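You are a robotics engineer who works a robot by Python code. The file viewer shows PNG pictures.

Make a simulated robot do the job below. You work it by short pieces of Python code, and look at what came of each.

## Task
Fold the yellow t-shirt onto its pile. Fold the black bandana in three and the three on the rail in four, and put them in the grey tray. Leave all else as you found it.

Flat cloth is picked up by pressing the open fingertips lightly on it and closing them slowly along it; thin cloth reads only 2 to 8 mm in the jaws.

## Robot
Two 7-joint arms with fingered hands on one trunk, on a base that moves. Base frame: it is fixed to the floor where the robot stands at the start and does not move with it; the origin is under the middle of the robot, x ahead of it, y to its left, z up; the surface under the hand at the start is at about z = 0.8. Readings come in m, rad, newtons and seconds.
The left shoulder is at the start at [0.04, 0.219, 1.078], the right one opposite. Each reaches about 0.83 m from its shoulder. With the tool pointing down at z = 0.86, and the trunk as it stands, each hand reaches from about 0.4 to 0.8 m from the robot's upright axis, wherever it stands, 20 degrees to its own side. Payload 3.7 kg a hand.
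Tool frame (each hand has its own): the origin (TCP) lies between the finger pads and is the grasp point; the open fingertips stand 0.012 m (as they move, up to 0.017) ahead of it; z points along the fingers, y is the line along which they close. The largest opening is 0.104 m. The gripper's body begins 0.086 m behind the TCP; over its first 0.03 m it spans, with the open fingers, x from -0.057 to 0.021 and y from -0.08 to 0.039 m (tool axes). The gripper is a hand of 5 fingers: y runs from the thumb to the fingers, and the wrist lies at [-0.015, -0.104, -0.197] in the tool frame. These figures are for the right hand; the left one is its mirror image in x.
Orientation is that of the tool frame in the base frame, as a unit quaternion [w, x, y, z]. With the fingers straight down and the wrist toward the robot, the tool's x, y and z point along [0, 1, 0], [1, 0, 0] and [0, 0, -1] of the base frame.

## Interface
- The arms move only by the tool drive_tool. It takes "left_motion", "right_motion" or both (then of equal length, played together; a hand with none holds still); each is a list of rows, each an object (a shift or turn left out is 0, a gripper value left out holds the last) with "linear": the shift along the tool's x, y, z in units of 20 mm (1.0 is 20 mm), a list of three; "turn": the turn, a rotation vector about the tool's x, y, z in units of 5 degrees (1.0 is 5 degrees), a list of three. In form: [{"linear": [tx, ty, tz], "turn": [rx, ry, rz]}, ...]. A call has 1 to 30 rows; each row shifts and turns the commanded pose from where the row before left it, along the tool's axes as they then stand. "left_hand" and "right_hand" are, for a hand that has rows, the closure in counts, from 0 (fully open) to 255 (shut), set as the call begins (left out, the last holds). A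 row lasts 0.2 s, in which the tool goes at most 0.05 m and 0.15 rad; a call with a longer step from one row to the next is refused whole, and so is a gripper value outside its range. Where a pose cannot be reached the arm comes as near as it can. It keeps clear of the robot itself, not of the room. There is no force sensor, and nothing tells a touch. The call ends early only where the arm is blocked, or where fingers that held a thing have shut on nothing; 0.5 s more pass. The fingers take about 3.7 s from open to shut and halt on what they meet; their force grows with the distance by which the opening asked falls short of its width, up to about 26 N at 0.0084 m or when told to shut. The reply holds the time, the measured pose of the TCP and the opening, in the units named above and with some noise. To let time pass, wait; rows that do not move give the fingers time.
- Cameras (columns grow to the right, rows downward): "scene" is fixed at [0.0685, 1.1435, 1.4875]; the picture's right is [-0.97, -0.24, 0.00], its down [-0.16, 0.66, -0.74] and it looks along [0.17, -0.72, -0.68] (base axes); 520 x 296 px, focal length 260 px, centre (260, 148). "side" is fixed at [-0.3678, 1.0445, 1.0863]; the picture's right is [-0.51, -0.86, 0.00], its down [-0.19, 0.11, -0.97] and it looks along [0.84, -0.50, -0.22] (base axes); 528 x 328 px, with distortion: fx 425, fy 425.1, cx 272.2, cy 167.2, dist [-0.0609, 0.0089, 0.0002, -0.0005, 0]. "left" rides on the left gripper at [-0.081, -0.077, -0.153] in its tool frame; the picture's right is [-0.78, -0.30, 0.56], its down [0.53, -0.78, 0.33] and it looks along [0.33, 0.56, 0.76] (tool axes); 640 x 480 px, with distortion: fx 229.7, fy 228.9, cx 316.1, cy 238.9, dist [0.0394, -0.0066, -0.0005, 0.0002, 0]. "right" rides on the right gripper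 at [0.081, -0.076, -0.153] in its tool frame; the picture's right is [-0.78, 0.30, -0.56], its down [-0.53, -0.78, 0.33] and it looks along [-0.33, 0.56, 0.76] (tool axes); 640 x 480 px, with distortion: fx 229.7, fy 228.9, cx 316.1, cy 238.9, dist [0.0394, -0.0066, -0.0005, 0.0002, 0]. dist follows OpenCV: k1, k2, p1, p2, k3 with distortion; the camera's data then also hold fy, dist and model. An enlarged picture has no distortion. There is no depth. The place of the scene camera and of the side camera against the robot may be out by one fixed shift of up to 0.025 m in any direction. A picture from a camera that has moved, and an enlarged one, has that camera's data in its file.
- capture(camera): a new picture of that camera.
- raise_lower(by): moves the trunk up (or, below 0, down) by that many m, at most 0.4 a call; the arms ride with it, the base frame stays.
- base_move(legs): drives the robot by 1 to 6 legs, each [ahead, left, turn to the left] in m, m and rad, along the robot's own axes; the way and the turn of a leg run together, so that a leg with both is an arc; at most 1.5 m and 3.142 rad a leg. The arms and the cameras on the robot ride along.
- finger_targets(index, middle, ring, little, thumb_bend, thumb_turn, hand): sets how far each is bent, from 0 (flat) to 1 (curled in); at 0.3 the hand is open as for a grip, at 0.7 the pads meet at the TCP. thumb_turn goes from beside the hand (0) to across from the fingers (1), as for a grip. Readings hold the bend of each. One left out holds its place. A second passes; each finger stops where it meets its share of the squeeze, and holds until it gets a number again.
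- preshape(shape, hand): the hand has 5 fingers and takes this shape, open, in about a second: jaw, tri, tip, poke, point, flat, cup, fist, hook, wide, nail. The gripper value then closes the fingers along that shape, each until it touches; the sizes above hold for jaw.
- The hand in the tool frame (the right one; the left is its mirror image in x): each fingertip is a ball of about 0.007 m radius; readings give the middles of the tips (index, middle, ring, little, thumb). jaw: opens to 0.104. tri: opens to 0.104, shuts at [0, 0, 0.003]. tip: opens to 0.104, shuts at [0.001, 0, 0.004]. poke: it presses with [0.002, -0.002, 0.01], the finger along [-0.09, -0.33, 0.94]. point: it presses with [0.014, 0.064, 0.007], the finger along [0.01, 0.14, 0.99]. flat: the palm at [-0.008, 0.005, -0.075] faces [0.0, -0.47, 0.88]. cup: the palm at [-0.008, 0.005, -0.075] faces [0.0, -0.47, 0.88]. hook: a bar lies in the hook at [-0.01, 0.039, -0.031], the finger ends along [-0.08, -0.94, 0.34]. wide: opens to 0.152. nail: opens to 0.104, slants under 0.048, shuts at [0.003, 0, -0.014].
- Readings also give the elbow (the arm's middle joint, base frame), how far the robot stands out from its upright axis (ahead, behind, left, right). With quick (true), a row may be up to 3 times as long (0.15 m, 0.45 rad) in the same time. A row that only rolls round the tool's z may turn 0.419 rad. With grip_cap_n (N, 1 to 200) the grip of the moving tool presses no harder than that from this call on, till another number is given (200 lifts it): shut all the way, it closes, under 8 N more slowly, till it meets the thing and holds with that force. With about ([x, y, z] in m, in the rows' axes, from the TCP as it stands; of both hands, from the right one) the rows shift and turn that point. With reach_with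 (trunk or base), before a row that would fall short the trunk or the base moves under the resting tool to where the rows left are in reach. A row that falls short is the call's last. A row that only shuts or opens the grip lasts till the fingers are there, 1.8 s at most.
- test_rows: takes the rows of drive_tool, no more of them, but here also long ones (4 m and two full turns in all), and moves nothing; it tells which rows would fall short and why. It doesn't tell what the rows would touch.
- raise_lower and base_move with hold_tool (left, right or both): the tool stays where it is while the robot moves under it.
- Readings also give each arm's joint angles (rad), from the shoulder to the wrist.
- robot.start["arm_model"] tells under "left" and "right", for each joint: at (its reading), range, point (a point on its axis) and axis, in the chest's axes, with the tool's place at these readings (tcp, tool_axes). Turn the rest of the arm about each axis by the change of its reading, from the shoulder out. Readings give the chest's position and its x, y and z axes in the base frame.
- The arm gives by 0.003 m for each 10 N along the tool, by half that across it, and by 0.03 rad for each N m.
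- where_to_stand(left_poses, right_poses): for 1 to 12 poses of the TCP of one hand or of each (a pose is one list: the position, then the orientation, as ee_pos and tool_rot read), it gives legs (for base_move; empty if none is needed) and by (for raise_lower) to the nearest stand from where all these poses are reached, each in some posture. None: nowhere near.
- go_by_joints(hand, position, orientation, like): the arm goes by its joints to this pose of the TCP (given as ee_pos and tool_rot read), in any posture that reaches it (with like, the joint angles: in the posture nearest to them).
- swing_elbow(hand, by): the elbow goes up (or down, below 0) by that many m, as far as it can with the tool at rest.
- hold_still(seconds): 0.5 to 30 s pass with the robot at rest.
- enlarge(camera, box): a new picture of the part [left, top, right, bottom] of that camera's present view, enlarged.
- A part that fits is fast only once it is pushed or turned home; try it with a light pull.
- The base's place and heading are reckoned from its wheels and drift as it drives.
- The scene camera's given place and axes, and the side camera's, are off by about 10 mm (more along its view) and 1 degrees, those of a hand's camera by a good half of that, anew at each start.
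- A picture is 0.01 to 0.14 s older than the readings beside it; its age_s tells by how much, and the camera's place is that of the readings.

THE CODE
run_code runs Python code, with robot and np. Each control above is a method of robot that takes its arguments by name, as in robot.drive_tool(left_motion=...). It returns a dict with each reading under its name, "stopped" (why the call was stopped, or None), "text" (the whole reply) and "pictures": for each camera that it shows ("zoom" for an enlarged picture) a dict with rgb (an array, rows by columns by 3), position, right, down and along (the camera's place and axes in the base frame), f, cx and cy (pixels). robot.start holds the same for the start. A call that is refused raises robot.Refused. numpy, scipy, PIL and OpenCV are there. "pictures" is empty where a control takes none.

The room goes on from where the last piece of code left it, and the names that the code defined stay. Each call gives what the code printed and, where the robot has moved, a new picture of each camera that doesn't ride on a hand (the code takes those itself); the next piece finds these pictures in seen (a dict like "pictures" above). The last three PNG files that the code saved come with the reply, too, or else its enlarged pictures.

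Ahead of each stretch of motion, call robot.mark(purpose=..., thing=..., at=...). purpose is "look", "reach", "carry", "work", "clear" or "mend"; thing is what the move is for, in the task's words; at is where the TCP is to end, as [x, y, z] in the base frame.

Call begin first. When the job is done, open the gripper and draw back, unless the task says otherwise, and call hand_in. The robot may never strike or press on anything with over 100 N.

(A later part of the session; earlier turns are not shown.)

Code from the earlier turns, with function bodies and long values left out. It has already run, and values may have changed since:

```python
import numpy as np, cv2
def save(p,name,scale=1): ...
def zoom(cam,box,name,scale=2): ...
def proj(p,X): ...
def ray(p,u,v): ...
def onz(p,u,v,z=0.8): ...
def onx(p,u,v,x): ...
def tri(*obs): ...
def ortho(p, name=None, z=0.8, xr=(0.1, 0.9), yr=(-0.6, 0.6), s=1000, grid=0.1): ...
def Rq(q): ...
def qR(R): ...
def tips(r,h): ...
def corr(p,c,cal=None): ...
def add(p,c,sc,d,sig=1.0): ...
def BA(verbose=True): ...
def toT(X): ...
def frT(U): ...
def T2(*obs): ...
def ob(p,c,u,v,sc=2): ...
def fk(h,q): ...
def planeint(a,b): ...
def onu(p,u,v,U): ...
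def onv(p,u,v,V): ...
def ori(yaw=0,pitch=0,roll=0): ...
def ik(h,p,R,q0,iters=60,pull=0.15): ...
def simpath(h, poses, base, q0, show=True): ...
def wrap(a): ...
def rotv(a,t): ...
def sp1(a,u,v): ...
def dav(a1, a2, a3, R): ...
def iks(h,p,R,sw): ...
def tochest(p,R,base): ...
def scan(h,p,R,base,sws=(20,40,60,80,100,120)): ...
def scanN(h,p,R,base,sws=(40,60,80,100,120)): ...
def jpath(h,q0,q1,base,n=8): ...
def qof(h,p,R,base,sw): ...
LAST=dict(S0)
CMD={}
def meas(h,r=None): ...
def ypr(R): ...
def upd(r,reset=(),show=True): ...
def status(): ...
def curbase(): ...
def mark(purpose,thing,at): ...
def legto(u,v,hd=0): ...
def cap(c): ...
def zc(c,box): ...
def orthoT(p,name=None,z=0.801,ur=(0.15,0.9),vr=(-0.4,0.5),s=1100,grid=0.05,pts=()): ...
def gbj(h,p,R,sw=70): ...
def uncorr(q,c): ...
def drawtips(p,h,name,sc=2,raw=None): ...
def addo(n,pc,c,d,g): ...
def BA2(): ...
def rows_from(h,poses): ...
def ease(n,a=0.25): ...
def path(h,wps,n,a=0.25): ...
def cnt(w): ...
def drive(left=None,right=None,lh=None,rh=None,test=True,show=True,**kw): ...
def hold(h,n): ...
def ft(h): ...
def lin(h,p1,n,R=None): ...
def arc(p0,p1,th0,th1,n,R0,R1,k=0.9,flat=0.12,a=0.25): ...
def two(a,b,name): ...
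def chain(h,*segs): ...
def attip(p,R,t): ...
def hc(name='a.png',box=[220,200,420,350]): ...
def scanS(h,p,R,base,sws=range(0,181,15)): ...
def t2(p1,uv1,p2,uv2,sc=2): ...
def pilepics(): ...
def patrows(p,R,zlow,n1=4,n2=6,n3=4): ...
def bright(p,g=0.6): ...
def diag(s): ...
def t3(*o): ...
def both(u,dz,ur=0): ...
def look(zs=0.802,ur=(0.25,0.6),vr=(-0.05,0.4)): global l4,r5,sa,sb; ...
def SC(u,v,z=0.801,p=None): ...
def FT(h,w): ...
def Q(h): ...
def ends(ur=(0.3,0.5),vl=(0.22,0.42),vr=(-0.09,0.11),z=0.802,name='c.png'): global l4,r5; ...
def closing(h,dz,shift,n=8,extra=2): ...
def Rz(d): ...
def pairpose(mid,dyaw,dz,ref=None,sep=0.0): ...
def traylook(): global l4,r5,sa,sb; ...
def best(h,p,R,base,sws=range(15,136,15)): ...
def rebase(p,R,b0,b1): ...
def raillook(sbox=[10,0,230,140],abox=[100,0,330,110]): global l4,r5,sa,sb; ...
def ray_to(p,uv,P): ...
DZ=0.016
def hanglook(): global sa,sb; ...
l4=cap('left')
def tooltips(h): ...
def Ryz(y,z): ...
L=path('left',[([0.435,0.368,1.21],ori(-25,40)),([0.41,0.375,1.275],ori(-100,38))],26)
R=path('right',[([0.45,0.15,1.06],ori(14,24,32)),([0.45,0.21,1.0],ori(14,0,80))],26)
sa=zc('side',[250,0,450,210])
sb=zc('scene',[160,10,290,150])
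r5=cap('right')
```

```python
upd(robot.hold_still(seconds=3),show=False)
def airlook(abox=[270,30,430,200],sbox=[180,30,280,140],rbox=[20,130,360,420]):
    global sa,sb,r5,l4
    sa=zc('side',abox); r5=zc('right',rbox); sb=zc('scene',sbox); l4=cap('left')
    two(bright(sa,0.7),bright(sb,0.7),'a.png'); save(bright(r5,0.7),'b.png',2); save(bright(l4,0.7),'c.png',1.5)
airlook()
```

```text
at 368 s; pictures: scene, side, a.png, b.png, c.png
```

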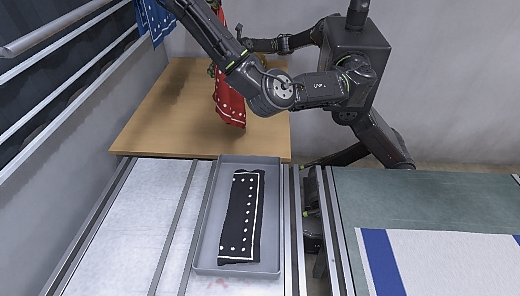

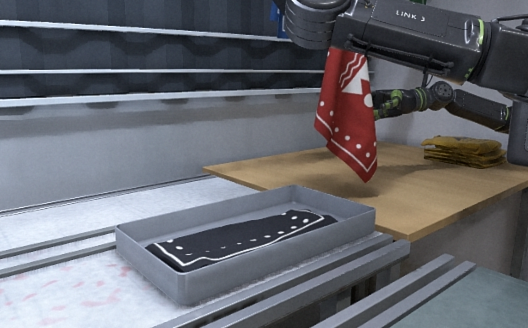

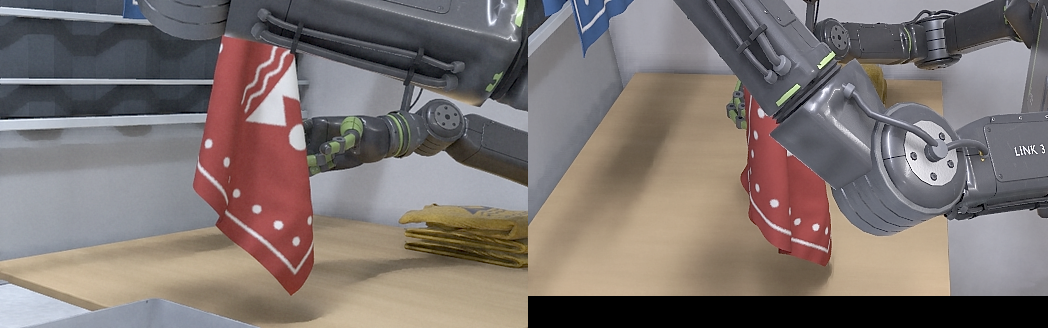

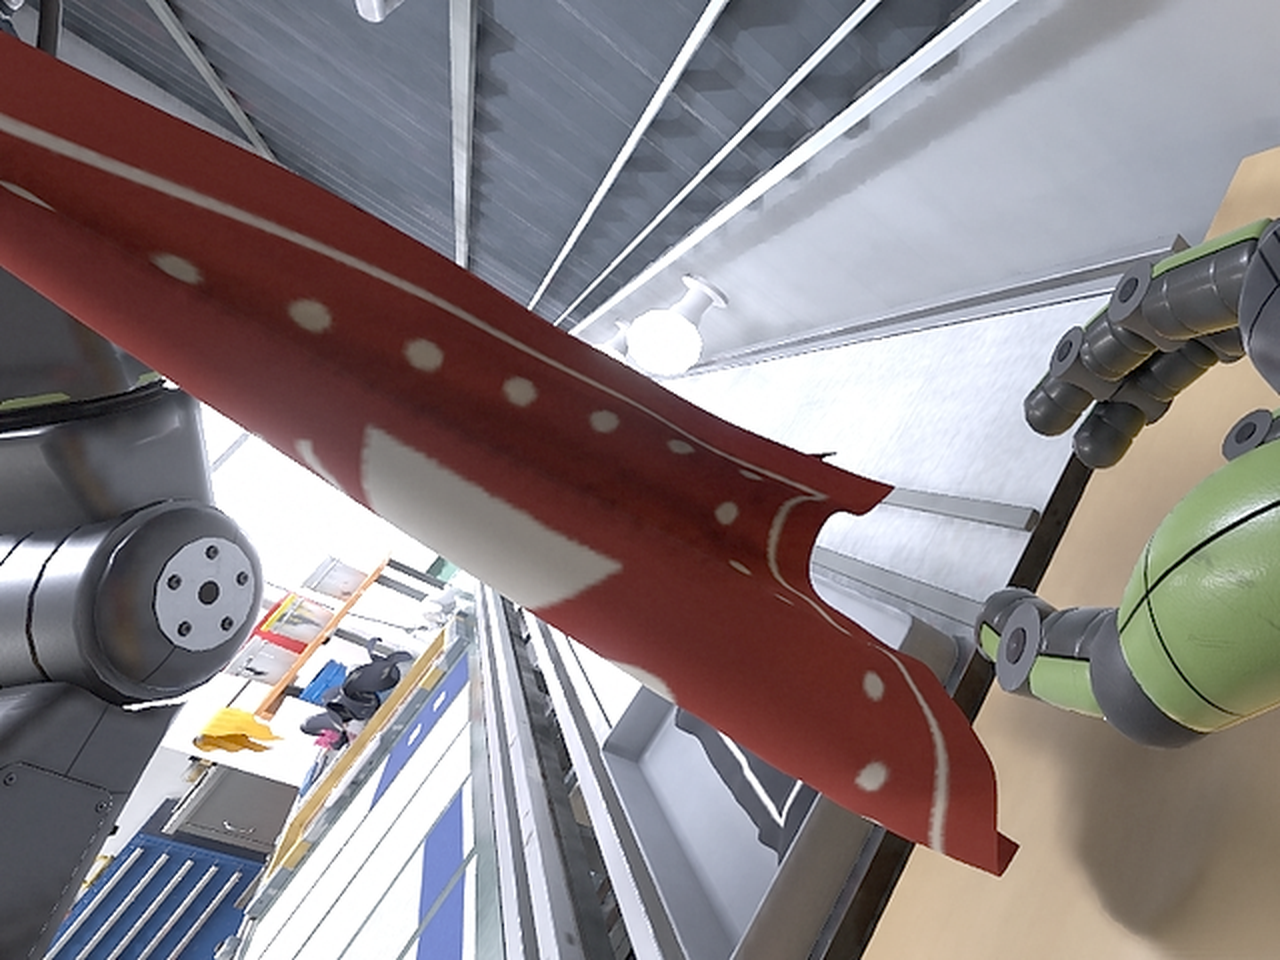

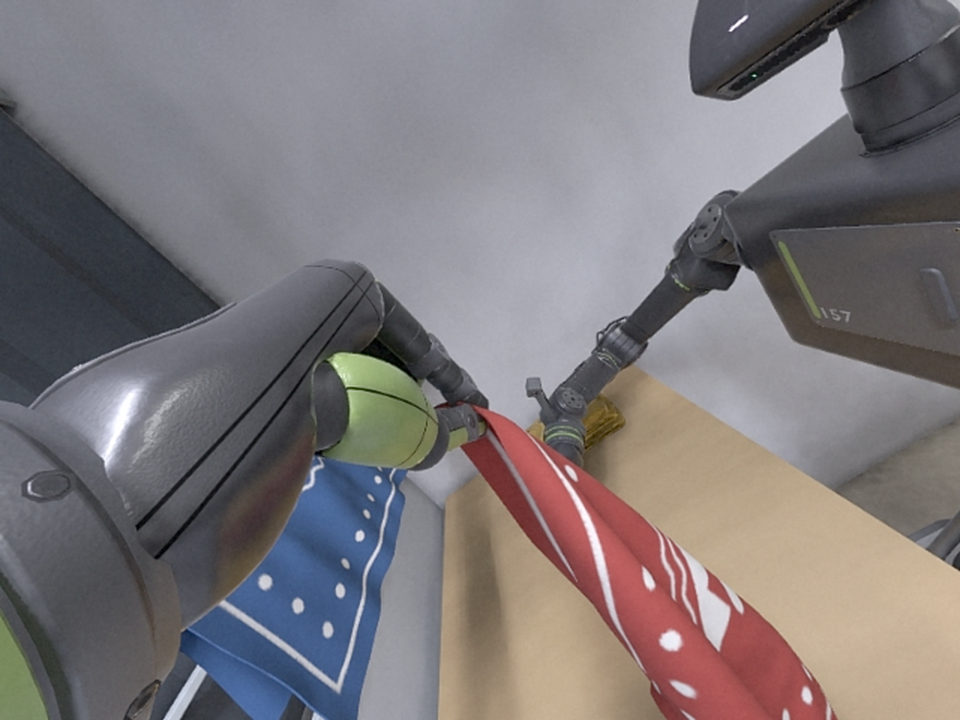

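```python
sa=zc('side',[300,95,360,160]); sb=zc('scene',[200,80,250,130]); r5=zc('right',[220,235,310,320])
save(bright(sa,0.6),'a.png',2); save(bright(sb,0.6),'b.png',2); save(bright(r5,0.6),'c.png',2)
```

```text
at 368 s; pictures: a.png, b.png, c.png
```

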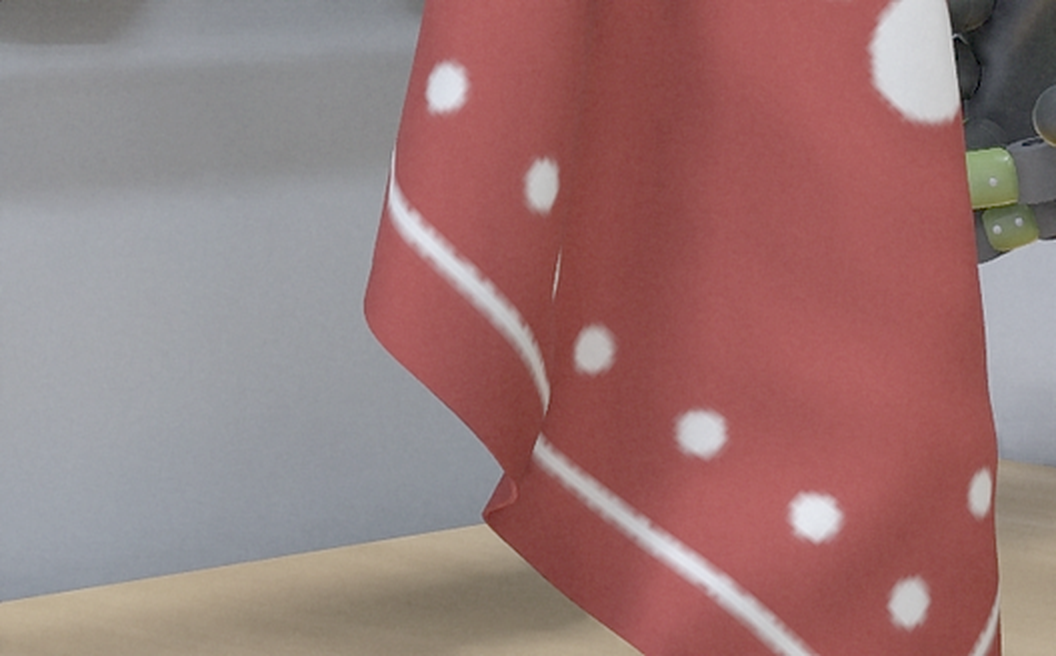

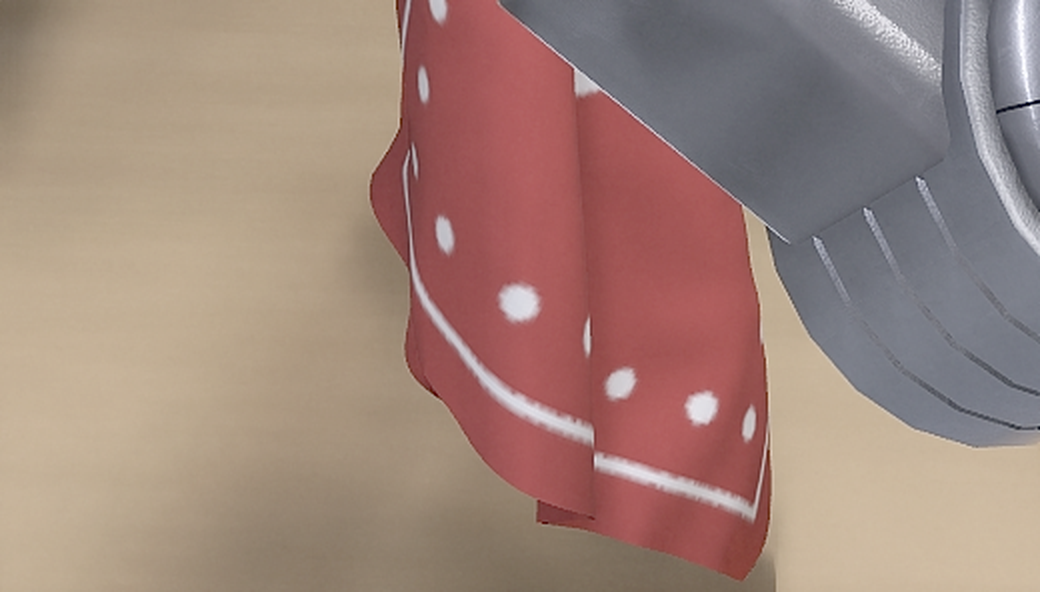

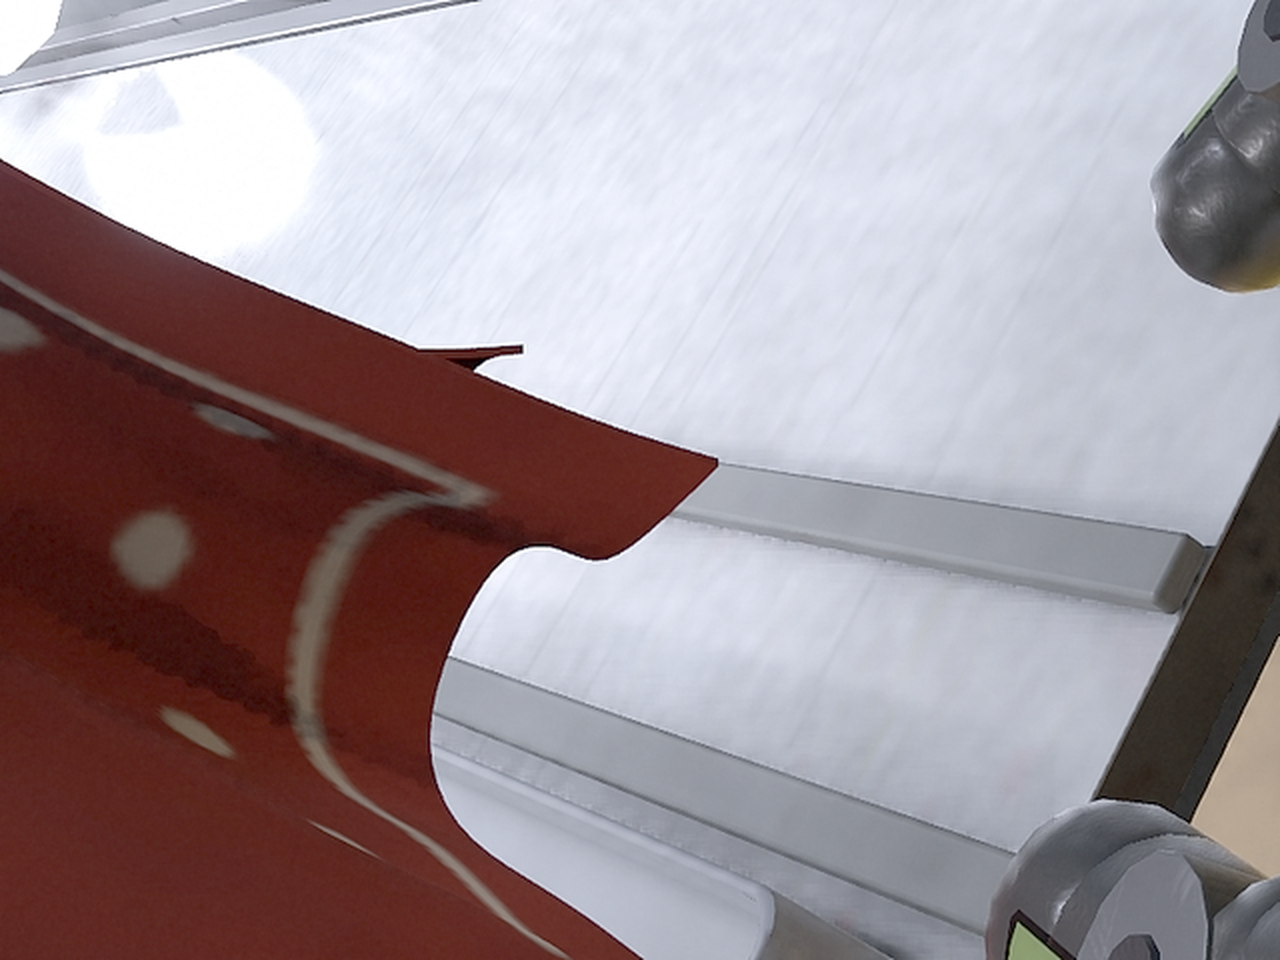

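```python
print('A?',t2(sb,(372,185),r5,(522,349)), t2(sb,(378,165),r5,(522,349)), t2(sb,(372,200),r5,(522,349)))
pin=CMD['left'][0]+[0.003,-0.007,0.008]
for nm,uv in [('A',(522,349)),('B',(718,462)),('Bline',(485,495)),('Bdot',(233,420)),('Bdot2',(152,549))]:
    print(nm,[(onv(r5,uv[0]/2,uv[1]/2,v).round(3).tolist(),round(float(np.linalg.norm(onv(r5,uv[0]/2,uv[1]/2,v)-[0,0.005,0.005]-pin)),3)) for v in (0.32,0.34,0.36,0.38,0.40)])
for n,s,d in [('dot1',(444,234),(447,88)),('dot2',(519,302),(542,185)),('dot4',(621,383),(701,434)),('dot4b',(621,383),(594,349)),('dot',(702,408),(815,517))]: print(n,t2(sb,s,sa,d))
for n,s in [('Aline',(408,150)),('Adot',(414,162)),('Adot h',(423,84))]: print(n,[toT(onz(sb,s[0]/2,s[1]/2,z)).round(3) for z in (0.98,1.0,1.02,1.04)])
```

```text
A? (array([0.462 , 0.3647, 0.9963]), [0.0005, 0.0005]) (array([0.4611, 0.3582, 0.9987]), [0.0007, 0.0007]) (array([0.462 , 0.3692, 0.9944]), [0.0002, 0.0002])
A [([0.454, 0.32, 1.012], 0.284), ([0.458, 0.34, 1.005], 0.288), ([0.461, 0.36, 0.998], 0.294), ([0.464, 0.38, 0.991], 0.302), ([0.467, 0.4, 0.983], 0.311)]
B [([0.456, 0.32, 0.987], 0.309), ([0.459, 0.34, 0.978], 0.316), ([0.462, 0.36, 0.968], 0.324), ([0.466, 0.38, 0.959], 0.333), ([0.469, 0.4, 0.95], 0.344)]
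Bline [([0.44, 0.32, 1.007], 0.287), ([0.442, 0.34, 1.0], 0.292), ([0.444, 0.36, 0.992], 0.298), ([0.446, 0.38, 0.984], 0.306), ([0.449, 0.4, 0.977], 0.314)]
Bdot [([0.434, 0.32, 1.033], 0.262), ([0.435, 0.34, 1.027], 0.264), ([0.437, 0.36, 1.022], 0.268), ([0.438, 0.38, 1.016], 0.273), ([0.44, 0.4, 1.01], 0.28)]
Bdot2 [([0.42, 0.32, 1.032], 0.261), ([0.421, 0.34, 1.026], 0.264), ([0.421, 0.36, 1.021], 0.268), ([0.422, 0.38, 1.015], 0.273), ([0.422, 0.4, 1.01], 0.28)]
dot1 (array([0.4332, 0.4105, 1.009 ]), [0.0021, 0.0021])
dot2 (array([0.4137, 0.4053, 0.9878]), [0.0012, 0.0012])
dot4 (array([0.3946, 0.3712, 0.9352]), [0.0005, 0.0005])
dot4b (array([0.3894, 0.4091, 0.9594]), [0.0037, 0.0037])
dot (array([0.3726, 0.3593, 0.9188]), [0.0002, 0.0002])
Aline [array([0.463, 0.319, 0.98 ]), array([0.454, 0.351, 1.   ]), array([0.446, 0.383, 1.02 ]), array([0.437, 0.415, 1.04 ])]
Adot [array([0.46 , 0.326, 0.98 ]), array([0.451, 0.358, 1.   ]), array([0.443, 0.389, 1.02 ]), array([0.435, 0.421, 1.04 ])]
Adot h [array([0.465, 0.282, 0.98 ]), array([0.457, 0.315, 1.   ]), array([0.448, 0.349, 1.02 ]), array([0.44 , 0.382, 1.04 ])]
at 368 s; pictures: none, as the robot has not moved
```

```python
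RA=ori(33,0,88); A=np.array([0.447,0.378,1.017])+[-0.003,0.005,0.005]+0.004*RA[:,1]
pre=A-0.062*RA[:,2]
R=path('right',[([0.49,0.27,1.015],ori(28,0,86)),(pre,RA)],10)
qr=simpath('right',R[-1:]+[(A,RA)],curbase(),Q('right'))
drive(right=R,rh=cnt(0.03))
sa=zc('side',[300,85,390,160]); sb=zc('scene',[185,70,250,130]); r5=zc('right',[220,200,400,340])
save(bright(sa,0.6),'a.png',2); save(bright(sb,0.6),'b.png',2); save(bright(r5,0.6),'c.png',2)
```

```text
right [0.481 0.333 1.024] err 0.000 q [ 0.99  0.21 -0.83  1.32  2.01 -0.82  0.49] elb [ 0.29 -0.07  0.93] wr [0.5  0.11 1.02]
right [0.447 0.385 1.022] err 0.000 q [ 0.98  0.15 -0.92  1.41  1.91 -0.68  0.6 ] elb [ 0.29 -0.05  0.93] wr [0.47 0.16 1.01]
t 370.8 stopped None base [-0.0192  0.2039] -0.2 chest z 1.09
  left [0.4116 0.3756 1.2743] [-99.9  37.8   0. ] d_cmd [ 1.6  0.6 -0.7] w 0.0 elb [0.25 0.62 1.16] q [ 1.82  0.73 -0.93  1.09  2.61 -1.66 -0.77]
  right [0.4814 0.3343 1.024 ] [33.1  0.  87.9] d_cmd [ 0.3  1.1 -0.2] w 0.0293 elb [ 0.28 -0.07  0.93] q [ 0.98  0.21 -0.8   1.33  1.99 -0.83  0.5 ]
at 371 s; pictures: scene, side, a.png, b.png, c.png
```

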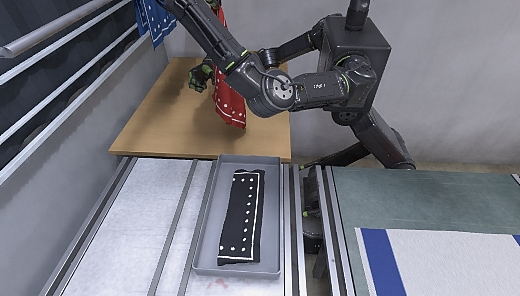

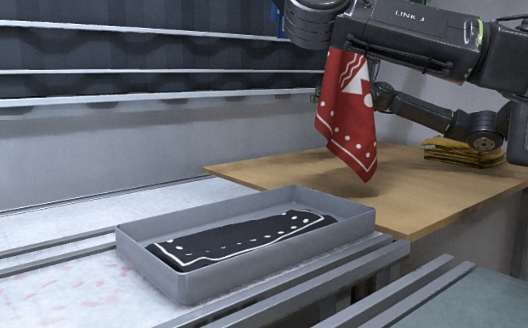

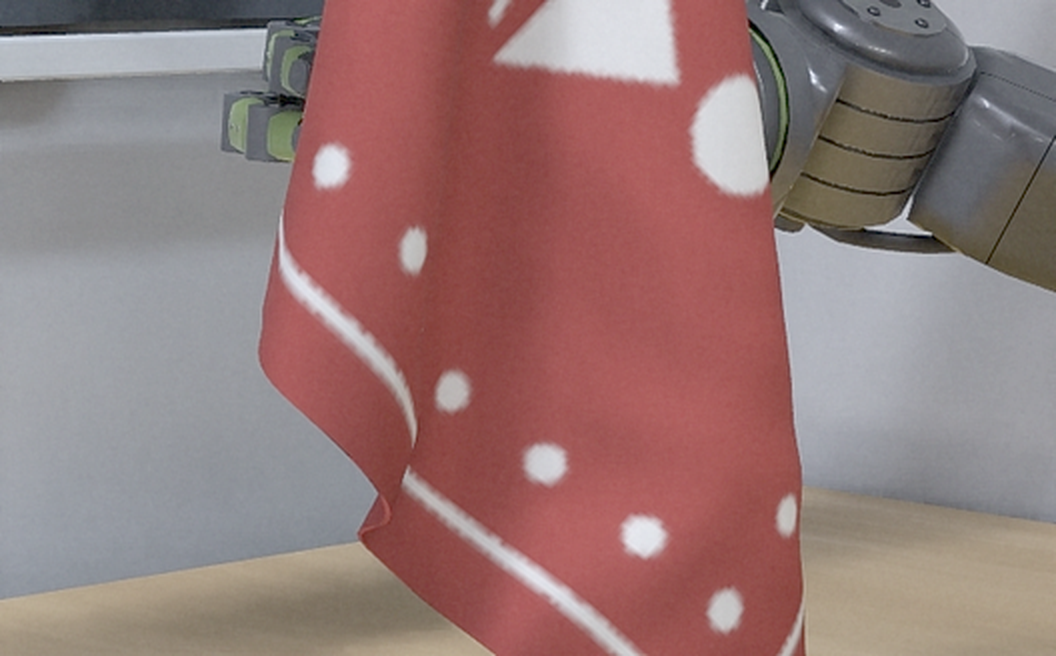

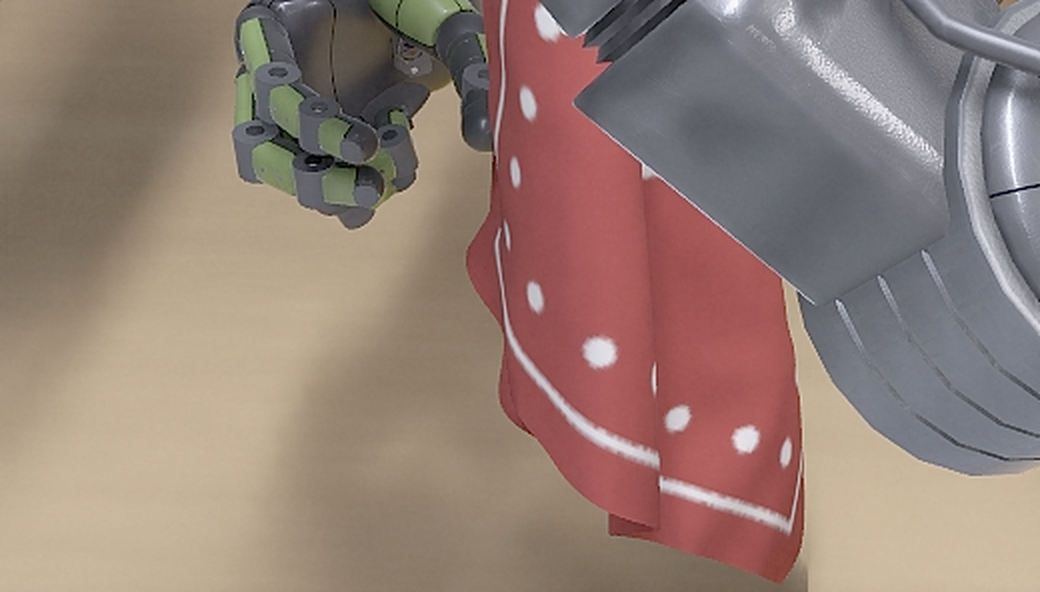

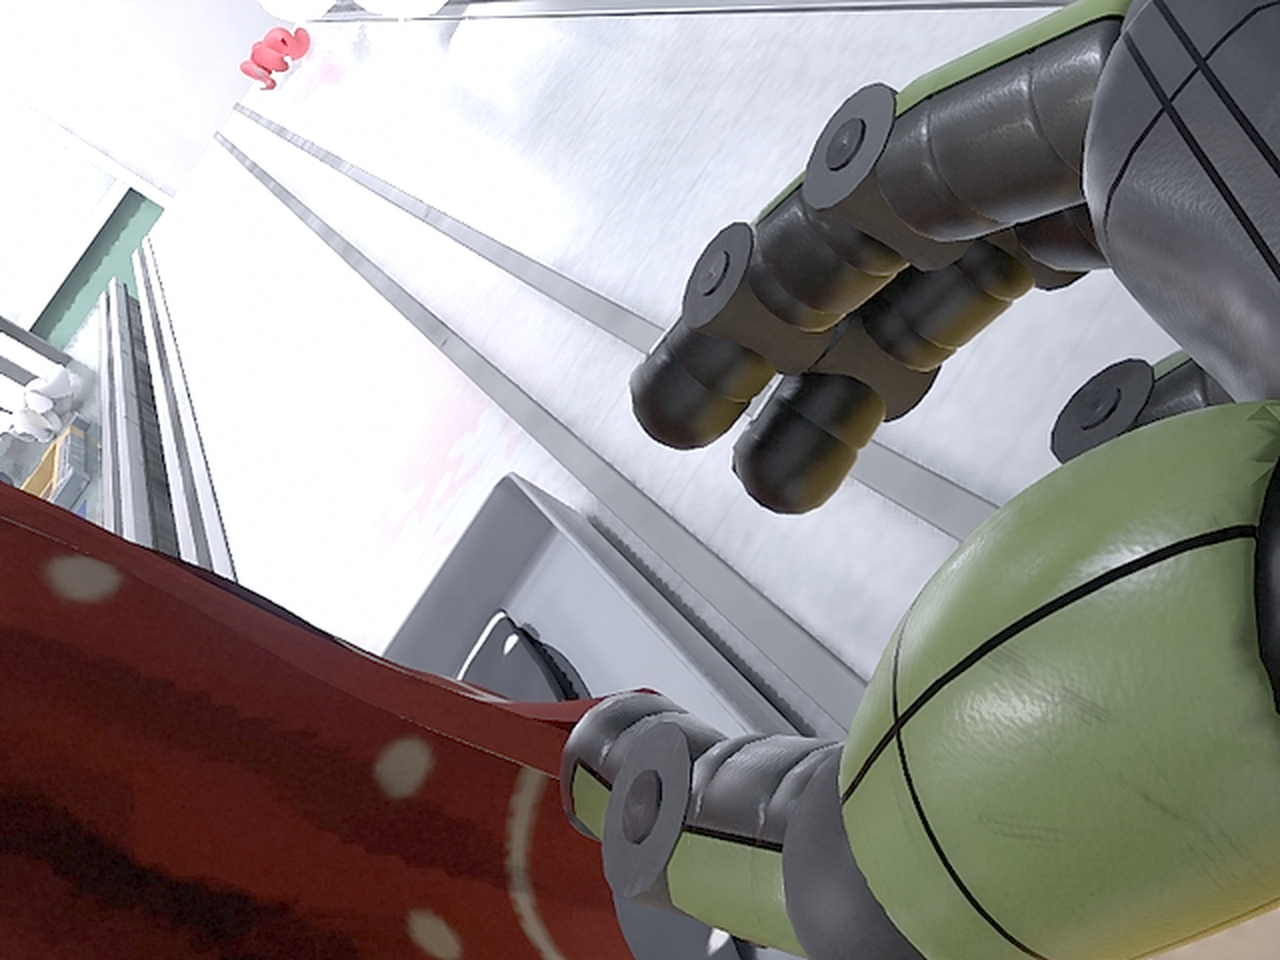

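```python
for nm,uv in [('Bdot',(403,767)),('Bdot2',(435,935)),('Bline',(548,775)),('A',(655,692))]:
    print(nm,[onv(r5,uv[0]/2,uv[1]/2,v).round(3).tolist() for v in (0.32,0.34,0.36,0.38)])
print(ft('right')[[0,1,4]].round(3))
print('A',t2(sb,(467,258),r5,(655,692)))
l4=zc('left',[380,330,560,480]); save(bright(l4,0.6),'a.png',1.5)
```

```text
Bdot [[0.453, 0.32, 1.046], [0.447, 0.34, 1.038], [0.44, 0.36, 1.029], [0.434, 0.38, 1.021]]
Bdot2 [[0.44, 0.32, 1.032], [0.431, 0.34, 1.022], [0.423, 0.36, 1.012], [0.414, 0.38, 1.002]]
Bline [[0.459, 0.32, 1.032], [0.454, 0.34, 1.022], [0.448, 0.36, 1.011], [0.442, 0.38, 1.001]]
A [[0.472, 0.32, 1.027], [0.468, 0.34, 1.016], [0.465, 0.36, 1.005], [0.461, 0.38, 0.994]]
[[0.497 0.35  1.032]
 [0.498 0.348 1.015]
 [0.46  0.324 1.023]]
A (array([0.4622, 0.3714, 0.9985]), [0.0001, 0.0001])
at 371 s; pictures: a.png
```

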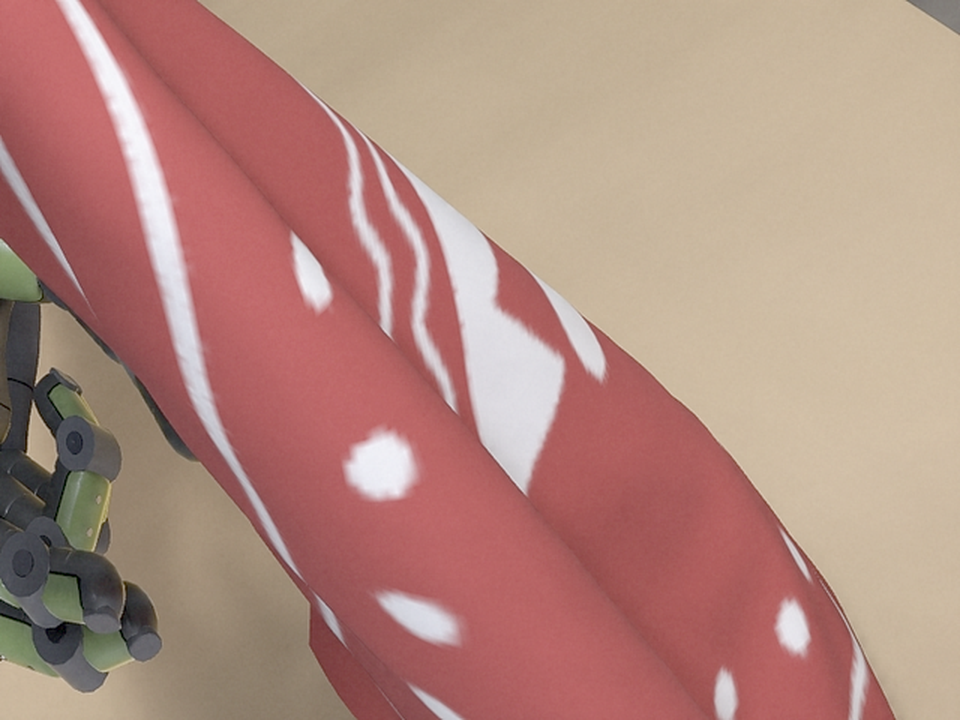

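```python
RA=ori(47,0,88); tt=np.array([0,-0.0217,0.003])
R=chain('right',([attip([0.480,0.348,0.99],ori(42,0,88),tt),attip([0.463,0.374,0.977],RA,tt)],8),([attip([0.444,0.3695,0.977],RA,tt)],5))
drive(right=R)
def al2():
    global sa,sb,r5,l4
    sa=zc('side',[290,90,380,165]); sb=zc('scene',[190,75,255,130]); r5=zc('right',[230,220,390,350])
    save(bright(sa,0.6),'a.png',2); save(bright(sb,0.6),'b.png',2); save(bright(r5,0.55),'c.png',1.6)
al2()
```

```text
t 373.8 stopped None base [-0.0192  0.2039] -0.2 chest z 1.0895
  left [0.4116 0.3757 1.2743] [-99.9  37.8   0. ] d_cmd [ 1.6  0.7 -0.7] w 0.0 elb [0.25 0.62 1.16] q [ 1.82  0.73 -0.93  1.09  2.61 -1.66 -0.77]
  right [0.4606 0.3844 0.9771] [47.2 -0.1 88.2] d_cmd [-0.4  1.1 -0. ] w 0.0293 elb [ 0.3  -0.01  0.95] q [ 1.08  0.02 -0.96  0.94  2.29 -1.05  0.13]
at 374 s; pictures: scene, side, a.png, b.png, c.png
```

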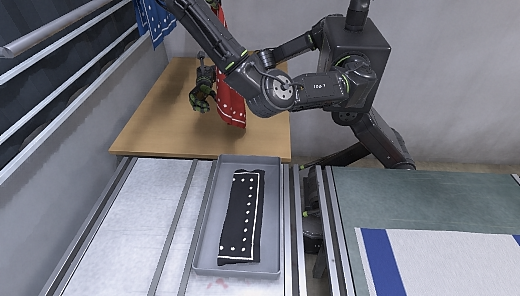

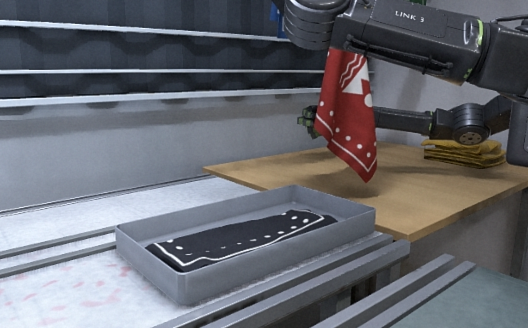

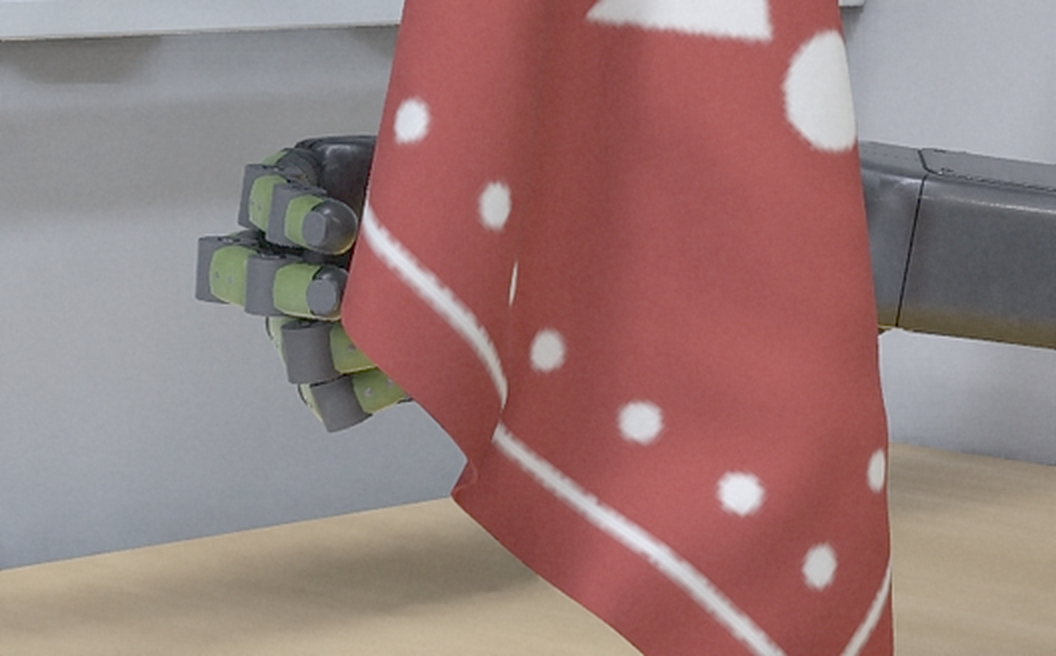

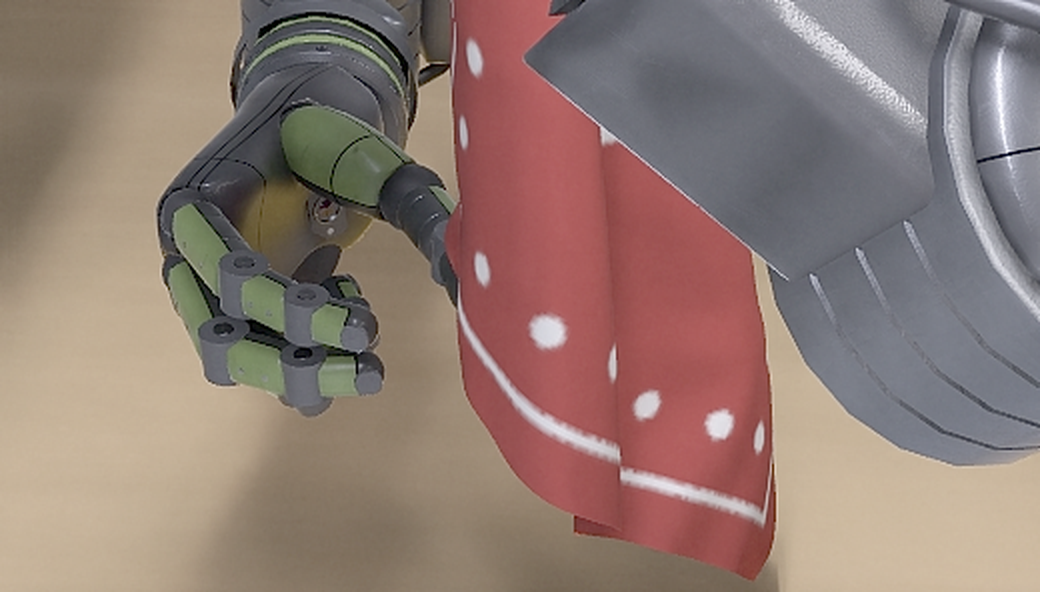

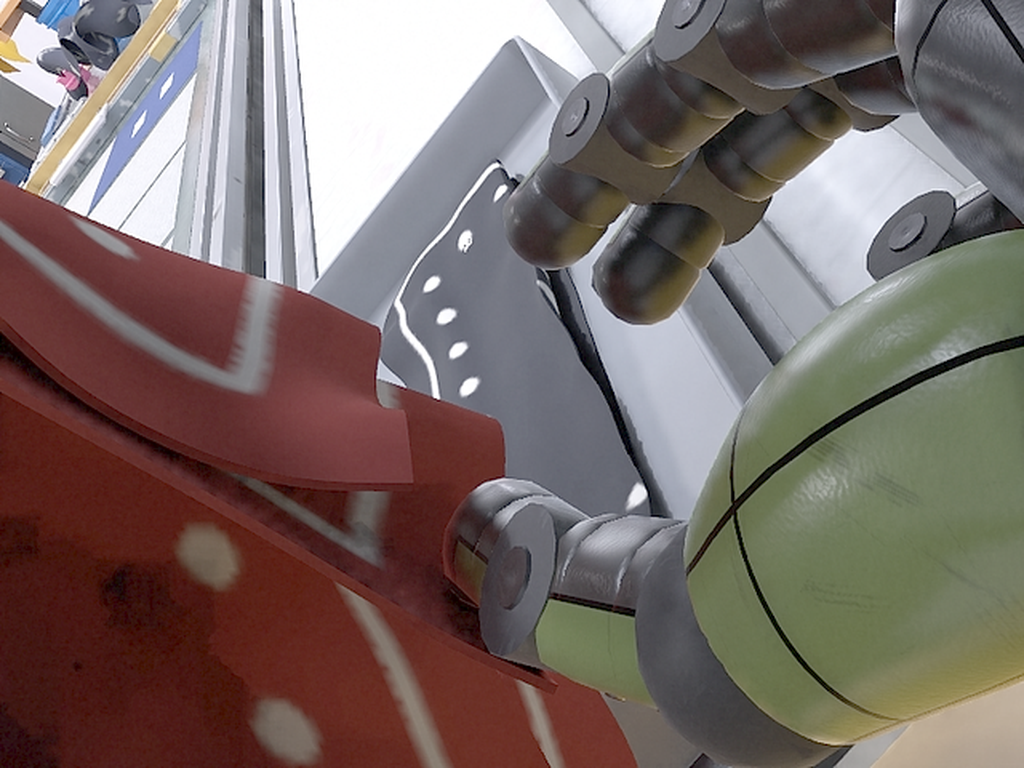

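```python
p,R_=meas('right'); th=ft('right')[4]; print('thumb',th.round(4))
Ac=T2((sb,447/2,236/2),(r5,412/1.6,485/1.6)); print(Ac, 'tool rel thumb',((Ac[0]-th)@R_).round(4))
for nm,uv in [('Ac',(412,485)),('Aline',(255,388)),('hem',(200,455)),('side',(380,330)),('Bline',(372,560)),('Bcorner',(556,685))]:
    print(nm,[((toT(onz(r5,uv[0]/1.6,uv[1]/1.6,z))-th)@R_).round(3).tolist() for z in (0.97,0.985,0.997,1.01,1.02,1.035)])
```

```text
thumb [0.4425 0.3693 0.9765]
(array([0.4505, 0.3652, 0.9927]), [0.0014, 0.0014]) tool rel thumb [ 0.0159  0.0024 -0.0092]
Ac [[-0.005, 0.018, 0.04], [0.009, 0.007, 0.008], [0.02, -0.002, -0.017], [0.032, -0.011, -0.045], [0.041, -0.018, -0.066], [0.055, -0.029, -0.097]]
Aline [[-0.002, 0.052, 0.133], [0.011, 0.036, 0.086], [0.022, 0.023, 0.049], [0.034, 0.008, 0.008], [0.043, -0.003, -0.023], [0.056, -0.019, -0.07]]
hem [[-0.002, 0.038, 0.149], [0.012, 0.024, 0.1], [0.022, 0.013, 0.06], [0.034, 0.0, 0.017], [0.043, -0.009, -0.016], [0.056, -0.023, -0.065]]
side [[-0.004, 0.054, 0.078], [0.01, 0.038, 0.04], [0.021, 0.024, 0.01], [0.033, 0.01, -0.023], [0.042, -0.002, -0.048], [0.056, -0.018, -0.086]]
Bline [[-0.005, 0.006, 0.044], [0.009, -0.003, 0.012], [0.02, -0.01, -0.014], [0.032, -0.018, -0.042], [0.042, -0.024, -0.064], [0.055, -0.033, -0.096]]
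Bcorner [[-0.007, -0.013, -0.014], [0.007, -0.019, -0.037], [0.019, -0.024, -0.056], [0.031, -0.029, -0.075], [0.041, -0.033, -0.091], [0.055, -0.038, -0.113]]
at 374 s; pictures: none, as the robot has not moved
```

```python
p0,R0_c=CMD['right']
R=chain('right',([(p0+R0_c@[0.010,0.001,0.007],None),(p0+R0_c@[0.022,0.003,0.012],None),(p0+R0_c@[0.036,0.006,0.016],None)],8))
drive(right=R); al2()
```

```text
t 375.8 stopped None base [-0.0192  0.2039] -0.2 chest z 1.0895
  left [0.4116 0.3756 1.2743] [-99.9  37.8   0. ] d_cmd [ 1.6  0.6 -0.7] w 0.0 elb [0.25 0.62 1.16] q [ 1.82  0.73 -0.93  1.09  2.61 -1.66 -0.77]
  right [0.4529 0.4005 1.0124] [47.3 -0.1 88.1] d_cmd [ 0.4  1.1 -0.1] w 0.0293 elb [ 0.31 -0.    0.96] q [ 1.12  0.01 -0.96  1.    2.27 -0.99  0.23]
at 376 s; pictures: scene, side, a.png, b.png, c.png
```

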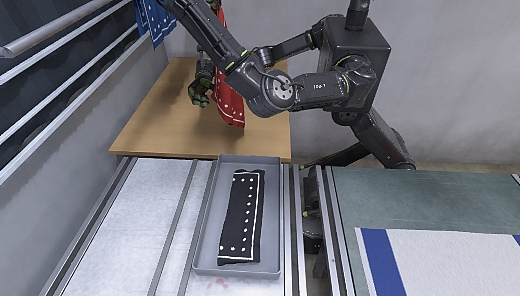

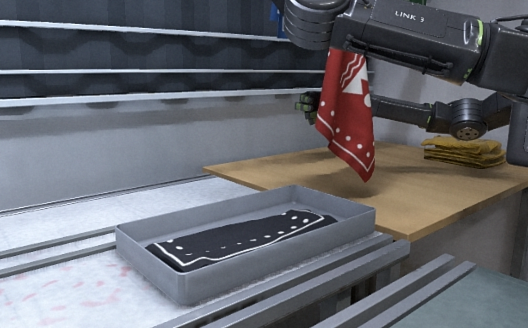

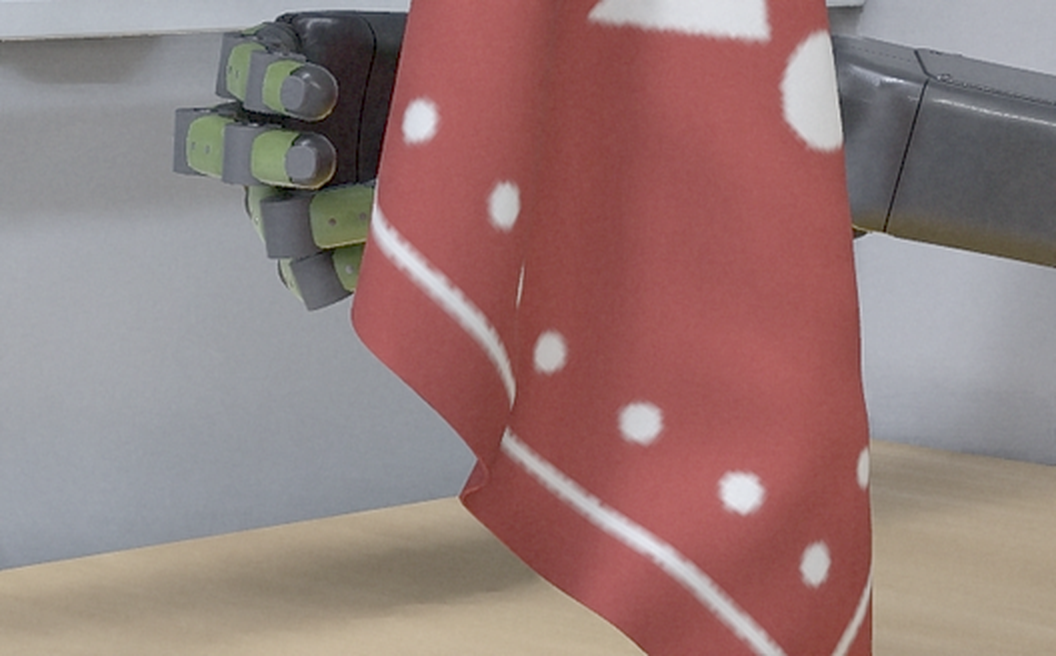

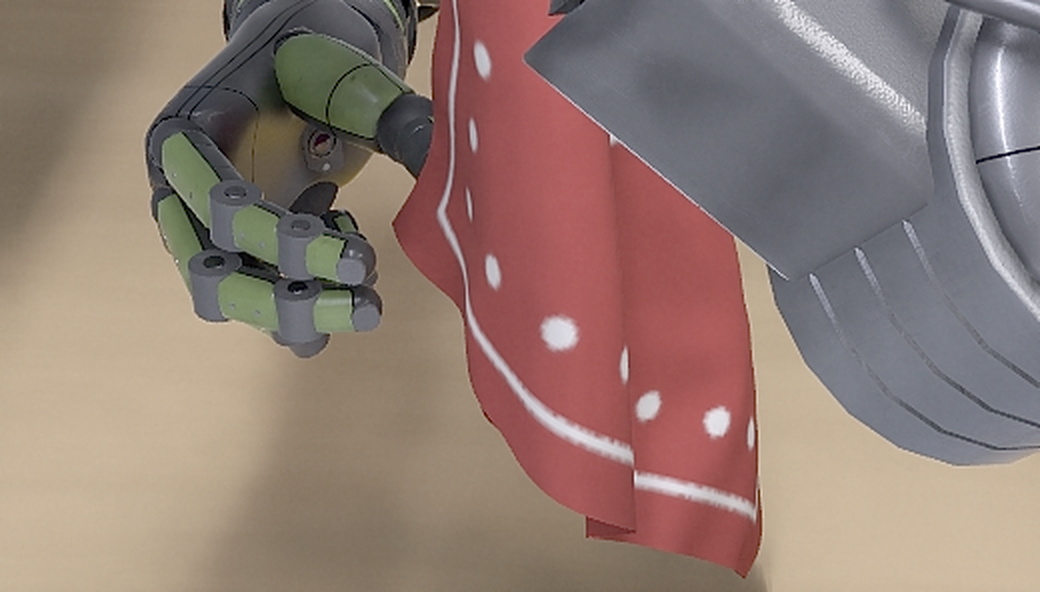

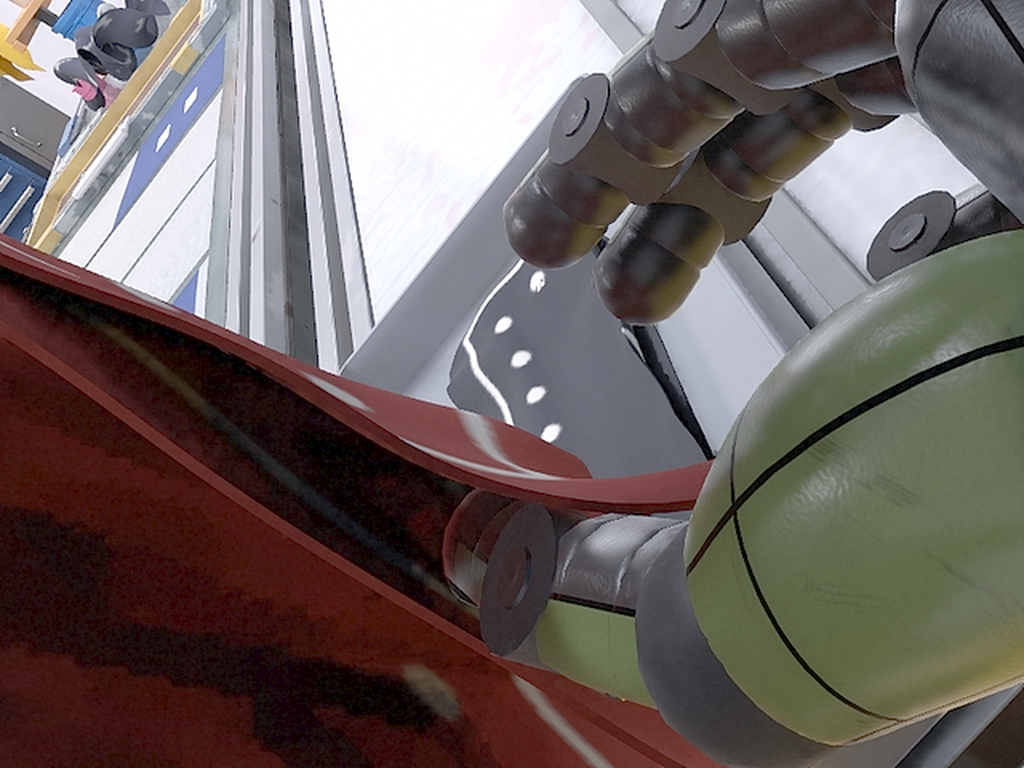

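```python
p0,R0_c=CMD['right']
drive(right=lin('right',p0+R0_c@[0,-0.011,0],6)+[(p0+R0_c@[0,-0.011,0],R0_c)]*2,rh=255); al2(); print(tooltips('right')[[0,1,4]],tooltips('left')[[0,4]])
L=path('left',[([0.425,0.372,1.22],ori(-55,40)),([0.448,0.356,1.15],ori(-3,40))],26)
R=path('right',[([0.465,0.30,1.02],ori(35,5,72)),([0.462,0.175,1.07],ori(20,22,38)),([0.448,0.096,1.15+DZ],ori(6,40,0))],26)
print([round(float(np.linalg.norm(l[0]-r[0]+[0,0,DZ])),3) for l,r in zip(L,R)], np.linalg.norm(CMD['left'][0]-CMD['right'][0]+[0,0,DZ]))
ql=simpath('left',L[5::5],curbase(),Q('left')); qr=simpath('right',R[5::5],curbase(),Q('right'))
```

```text
t 377.9 stopped None base [-0.0192  0.2039] -0.2 chest z 1.0895
  left [0.4116 0.3755 1.2739] [-99.9  37.8   0. ] d_cmd [ 1.6  0.5 -1.1] w 0.0 elb [0.25 0.62 1.16] q [ 1.82  0.73 -0.93  1.09  2.61 -1.66 -0.77]
  right [0.4454 0.3924 1.0131] [47.3 -0.2 88.3] d_cmd [0.4 1.  0.6] w 0.0 elb [ 0.3  -0.02  0.96] q [ 1.1   0.05 -0.97  1.08  2.26 -0.97  0.26]
[[ 0.0081 -0.0015  0.0026]
 [-0.009   0.0027  0.005 ]
 [-0.0022 -0.0078  0.0029]] [[-0.0014  0.0004  0.0035]
 [ 0.0031 -0.0058  0.0027]]
[0.279, 0.277, 0.274, 0.271, 0.269, 0.266, 0.263, 0.261, 0.258, 0.256, 0.254, 0.253, 0.252, 0.251, 0.25, 0.25, 0.25, 0.25, 0.251, 0.252, 0.254, 0.255, 0.257, 0.258, 0.259, 0.26] 0.2811431349801437
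left [0.415 0.375 1.256] err 0.000 q [ 1.71  0.92 -0.87  1.42  2.46 -1.36 -0.61] elb [0.22 0.66 1.13] wr [0.41 0.58 1.34]
left [0.423 0.373 1.227] err 0.000 q [ 1.65  1.13 -0.89  1.8   2.15 -0.98 -0.25] elb [0.17 0.7  1.12] wr [0.33 0.56 1.31]
left [0.432 0.369 1.198] err 0.000 q [ 1.77  1.23 -1.06  2.12  1.53 -0.85  0.45] elb [0.14 0.71 1.12] wr [0.28 0.51 1.28]
left [0.442 0.361 1.167] err 0.000 q [ 1.83  1.09 -1.16  2.33  0.95 -1.23  1.09] elb [0.18 0.69 1.14] wr [0.25 0.43 1.25]
left [0.448 0.356 1.15 ] err 0.000 q [ 1.85  0.93 -1.25  2.37  0.77 -1.54  1.32] elb [0.21 0.66 1.15] wr [0.24 0.38 1.23]
right [0.465 0.307 1.019] err 0.000 q [ 1.12  0.36 -0.98  1.43  2.04 -0.82  0.42] elb [ 0.3  -0.11  0.97] wr [0.49 0.09 1.05]
right [0.464 0.22  1.044] err 0.000 q [ 1.31  0.72 -1.1   1.83  1.64 -0.68  0.75] elb [ 0.26 -0.21  1.03] wr [0.42 0.02 1.13]
right [0.461 0.157 1.083] err 0.000 q [ 1.51  0.89 -1.15  2.11  1.13 -0.86  1.15] elb [ 0.23 -0.25  1.08] wr [0.34 0.   1.19]
right [0.453 0.113 1.133] err 0.000 q [ 1.74  0.85 -1.18  2.27  0.87 -1.33  1.31] elb [ 0.24 -0.24  1.13] wr [0.27 0.03 1.23]
right [0.448 0.096 1.166] err 0.000 q [ 1.89  0.76 -1.24  2.3   0.78 -1.59  1.33] elb [ 0.25 -0.22  1.17] wr [0.24 0.06 1.25]
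at 380 s; pictures: scene, side, a.png, b.png, c.png
```

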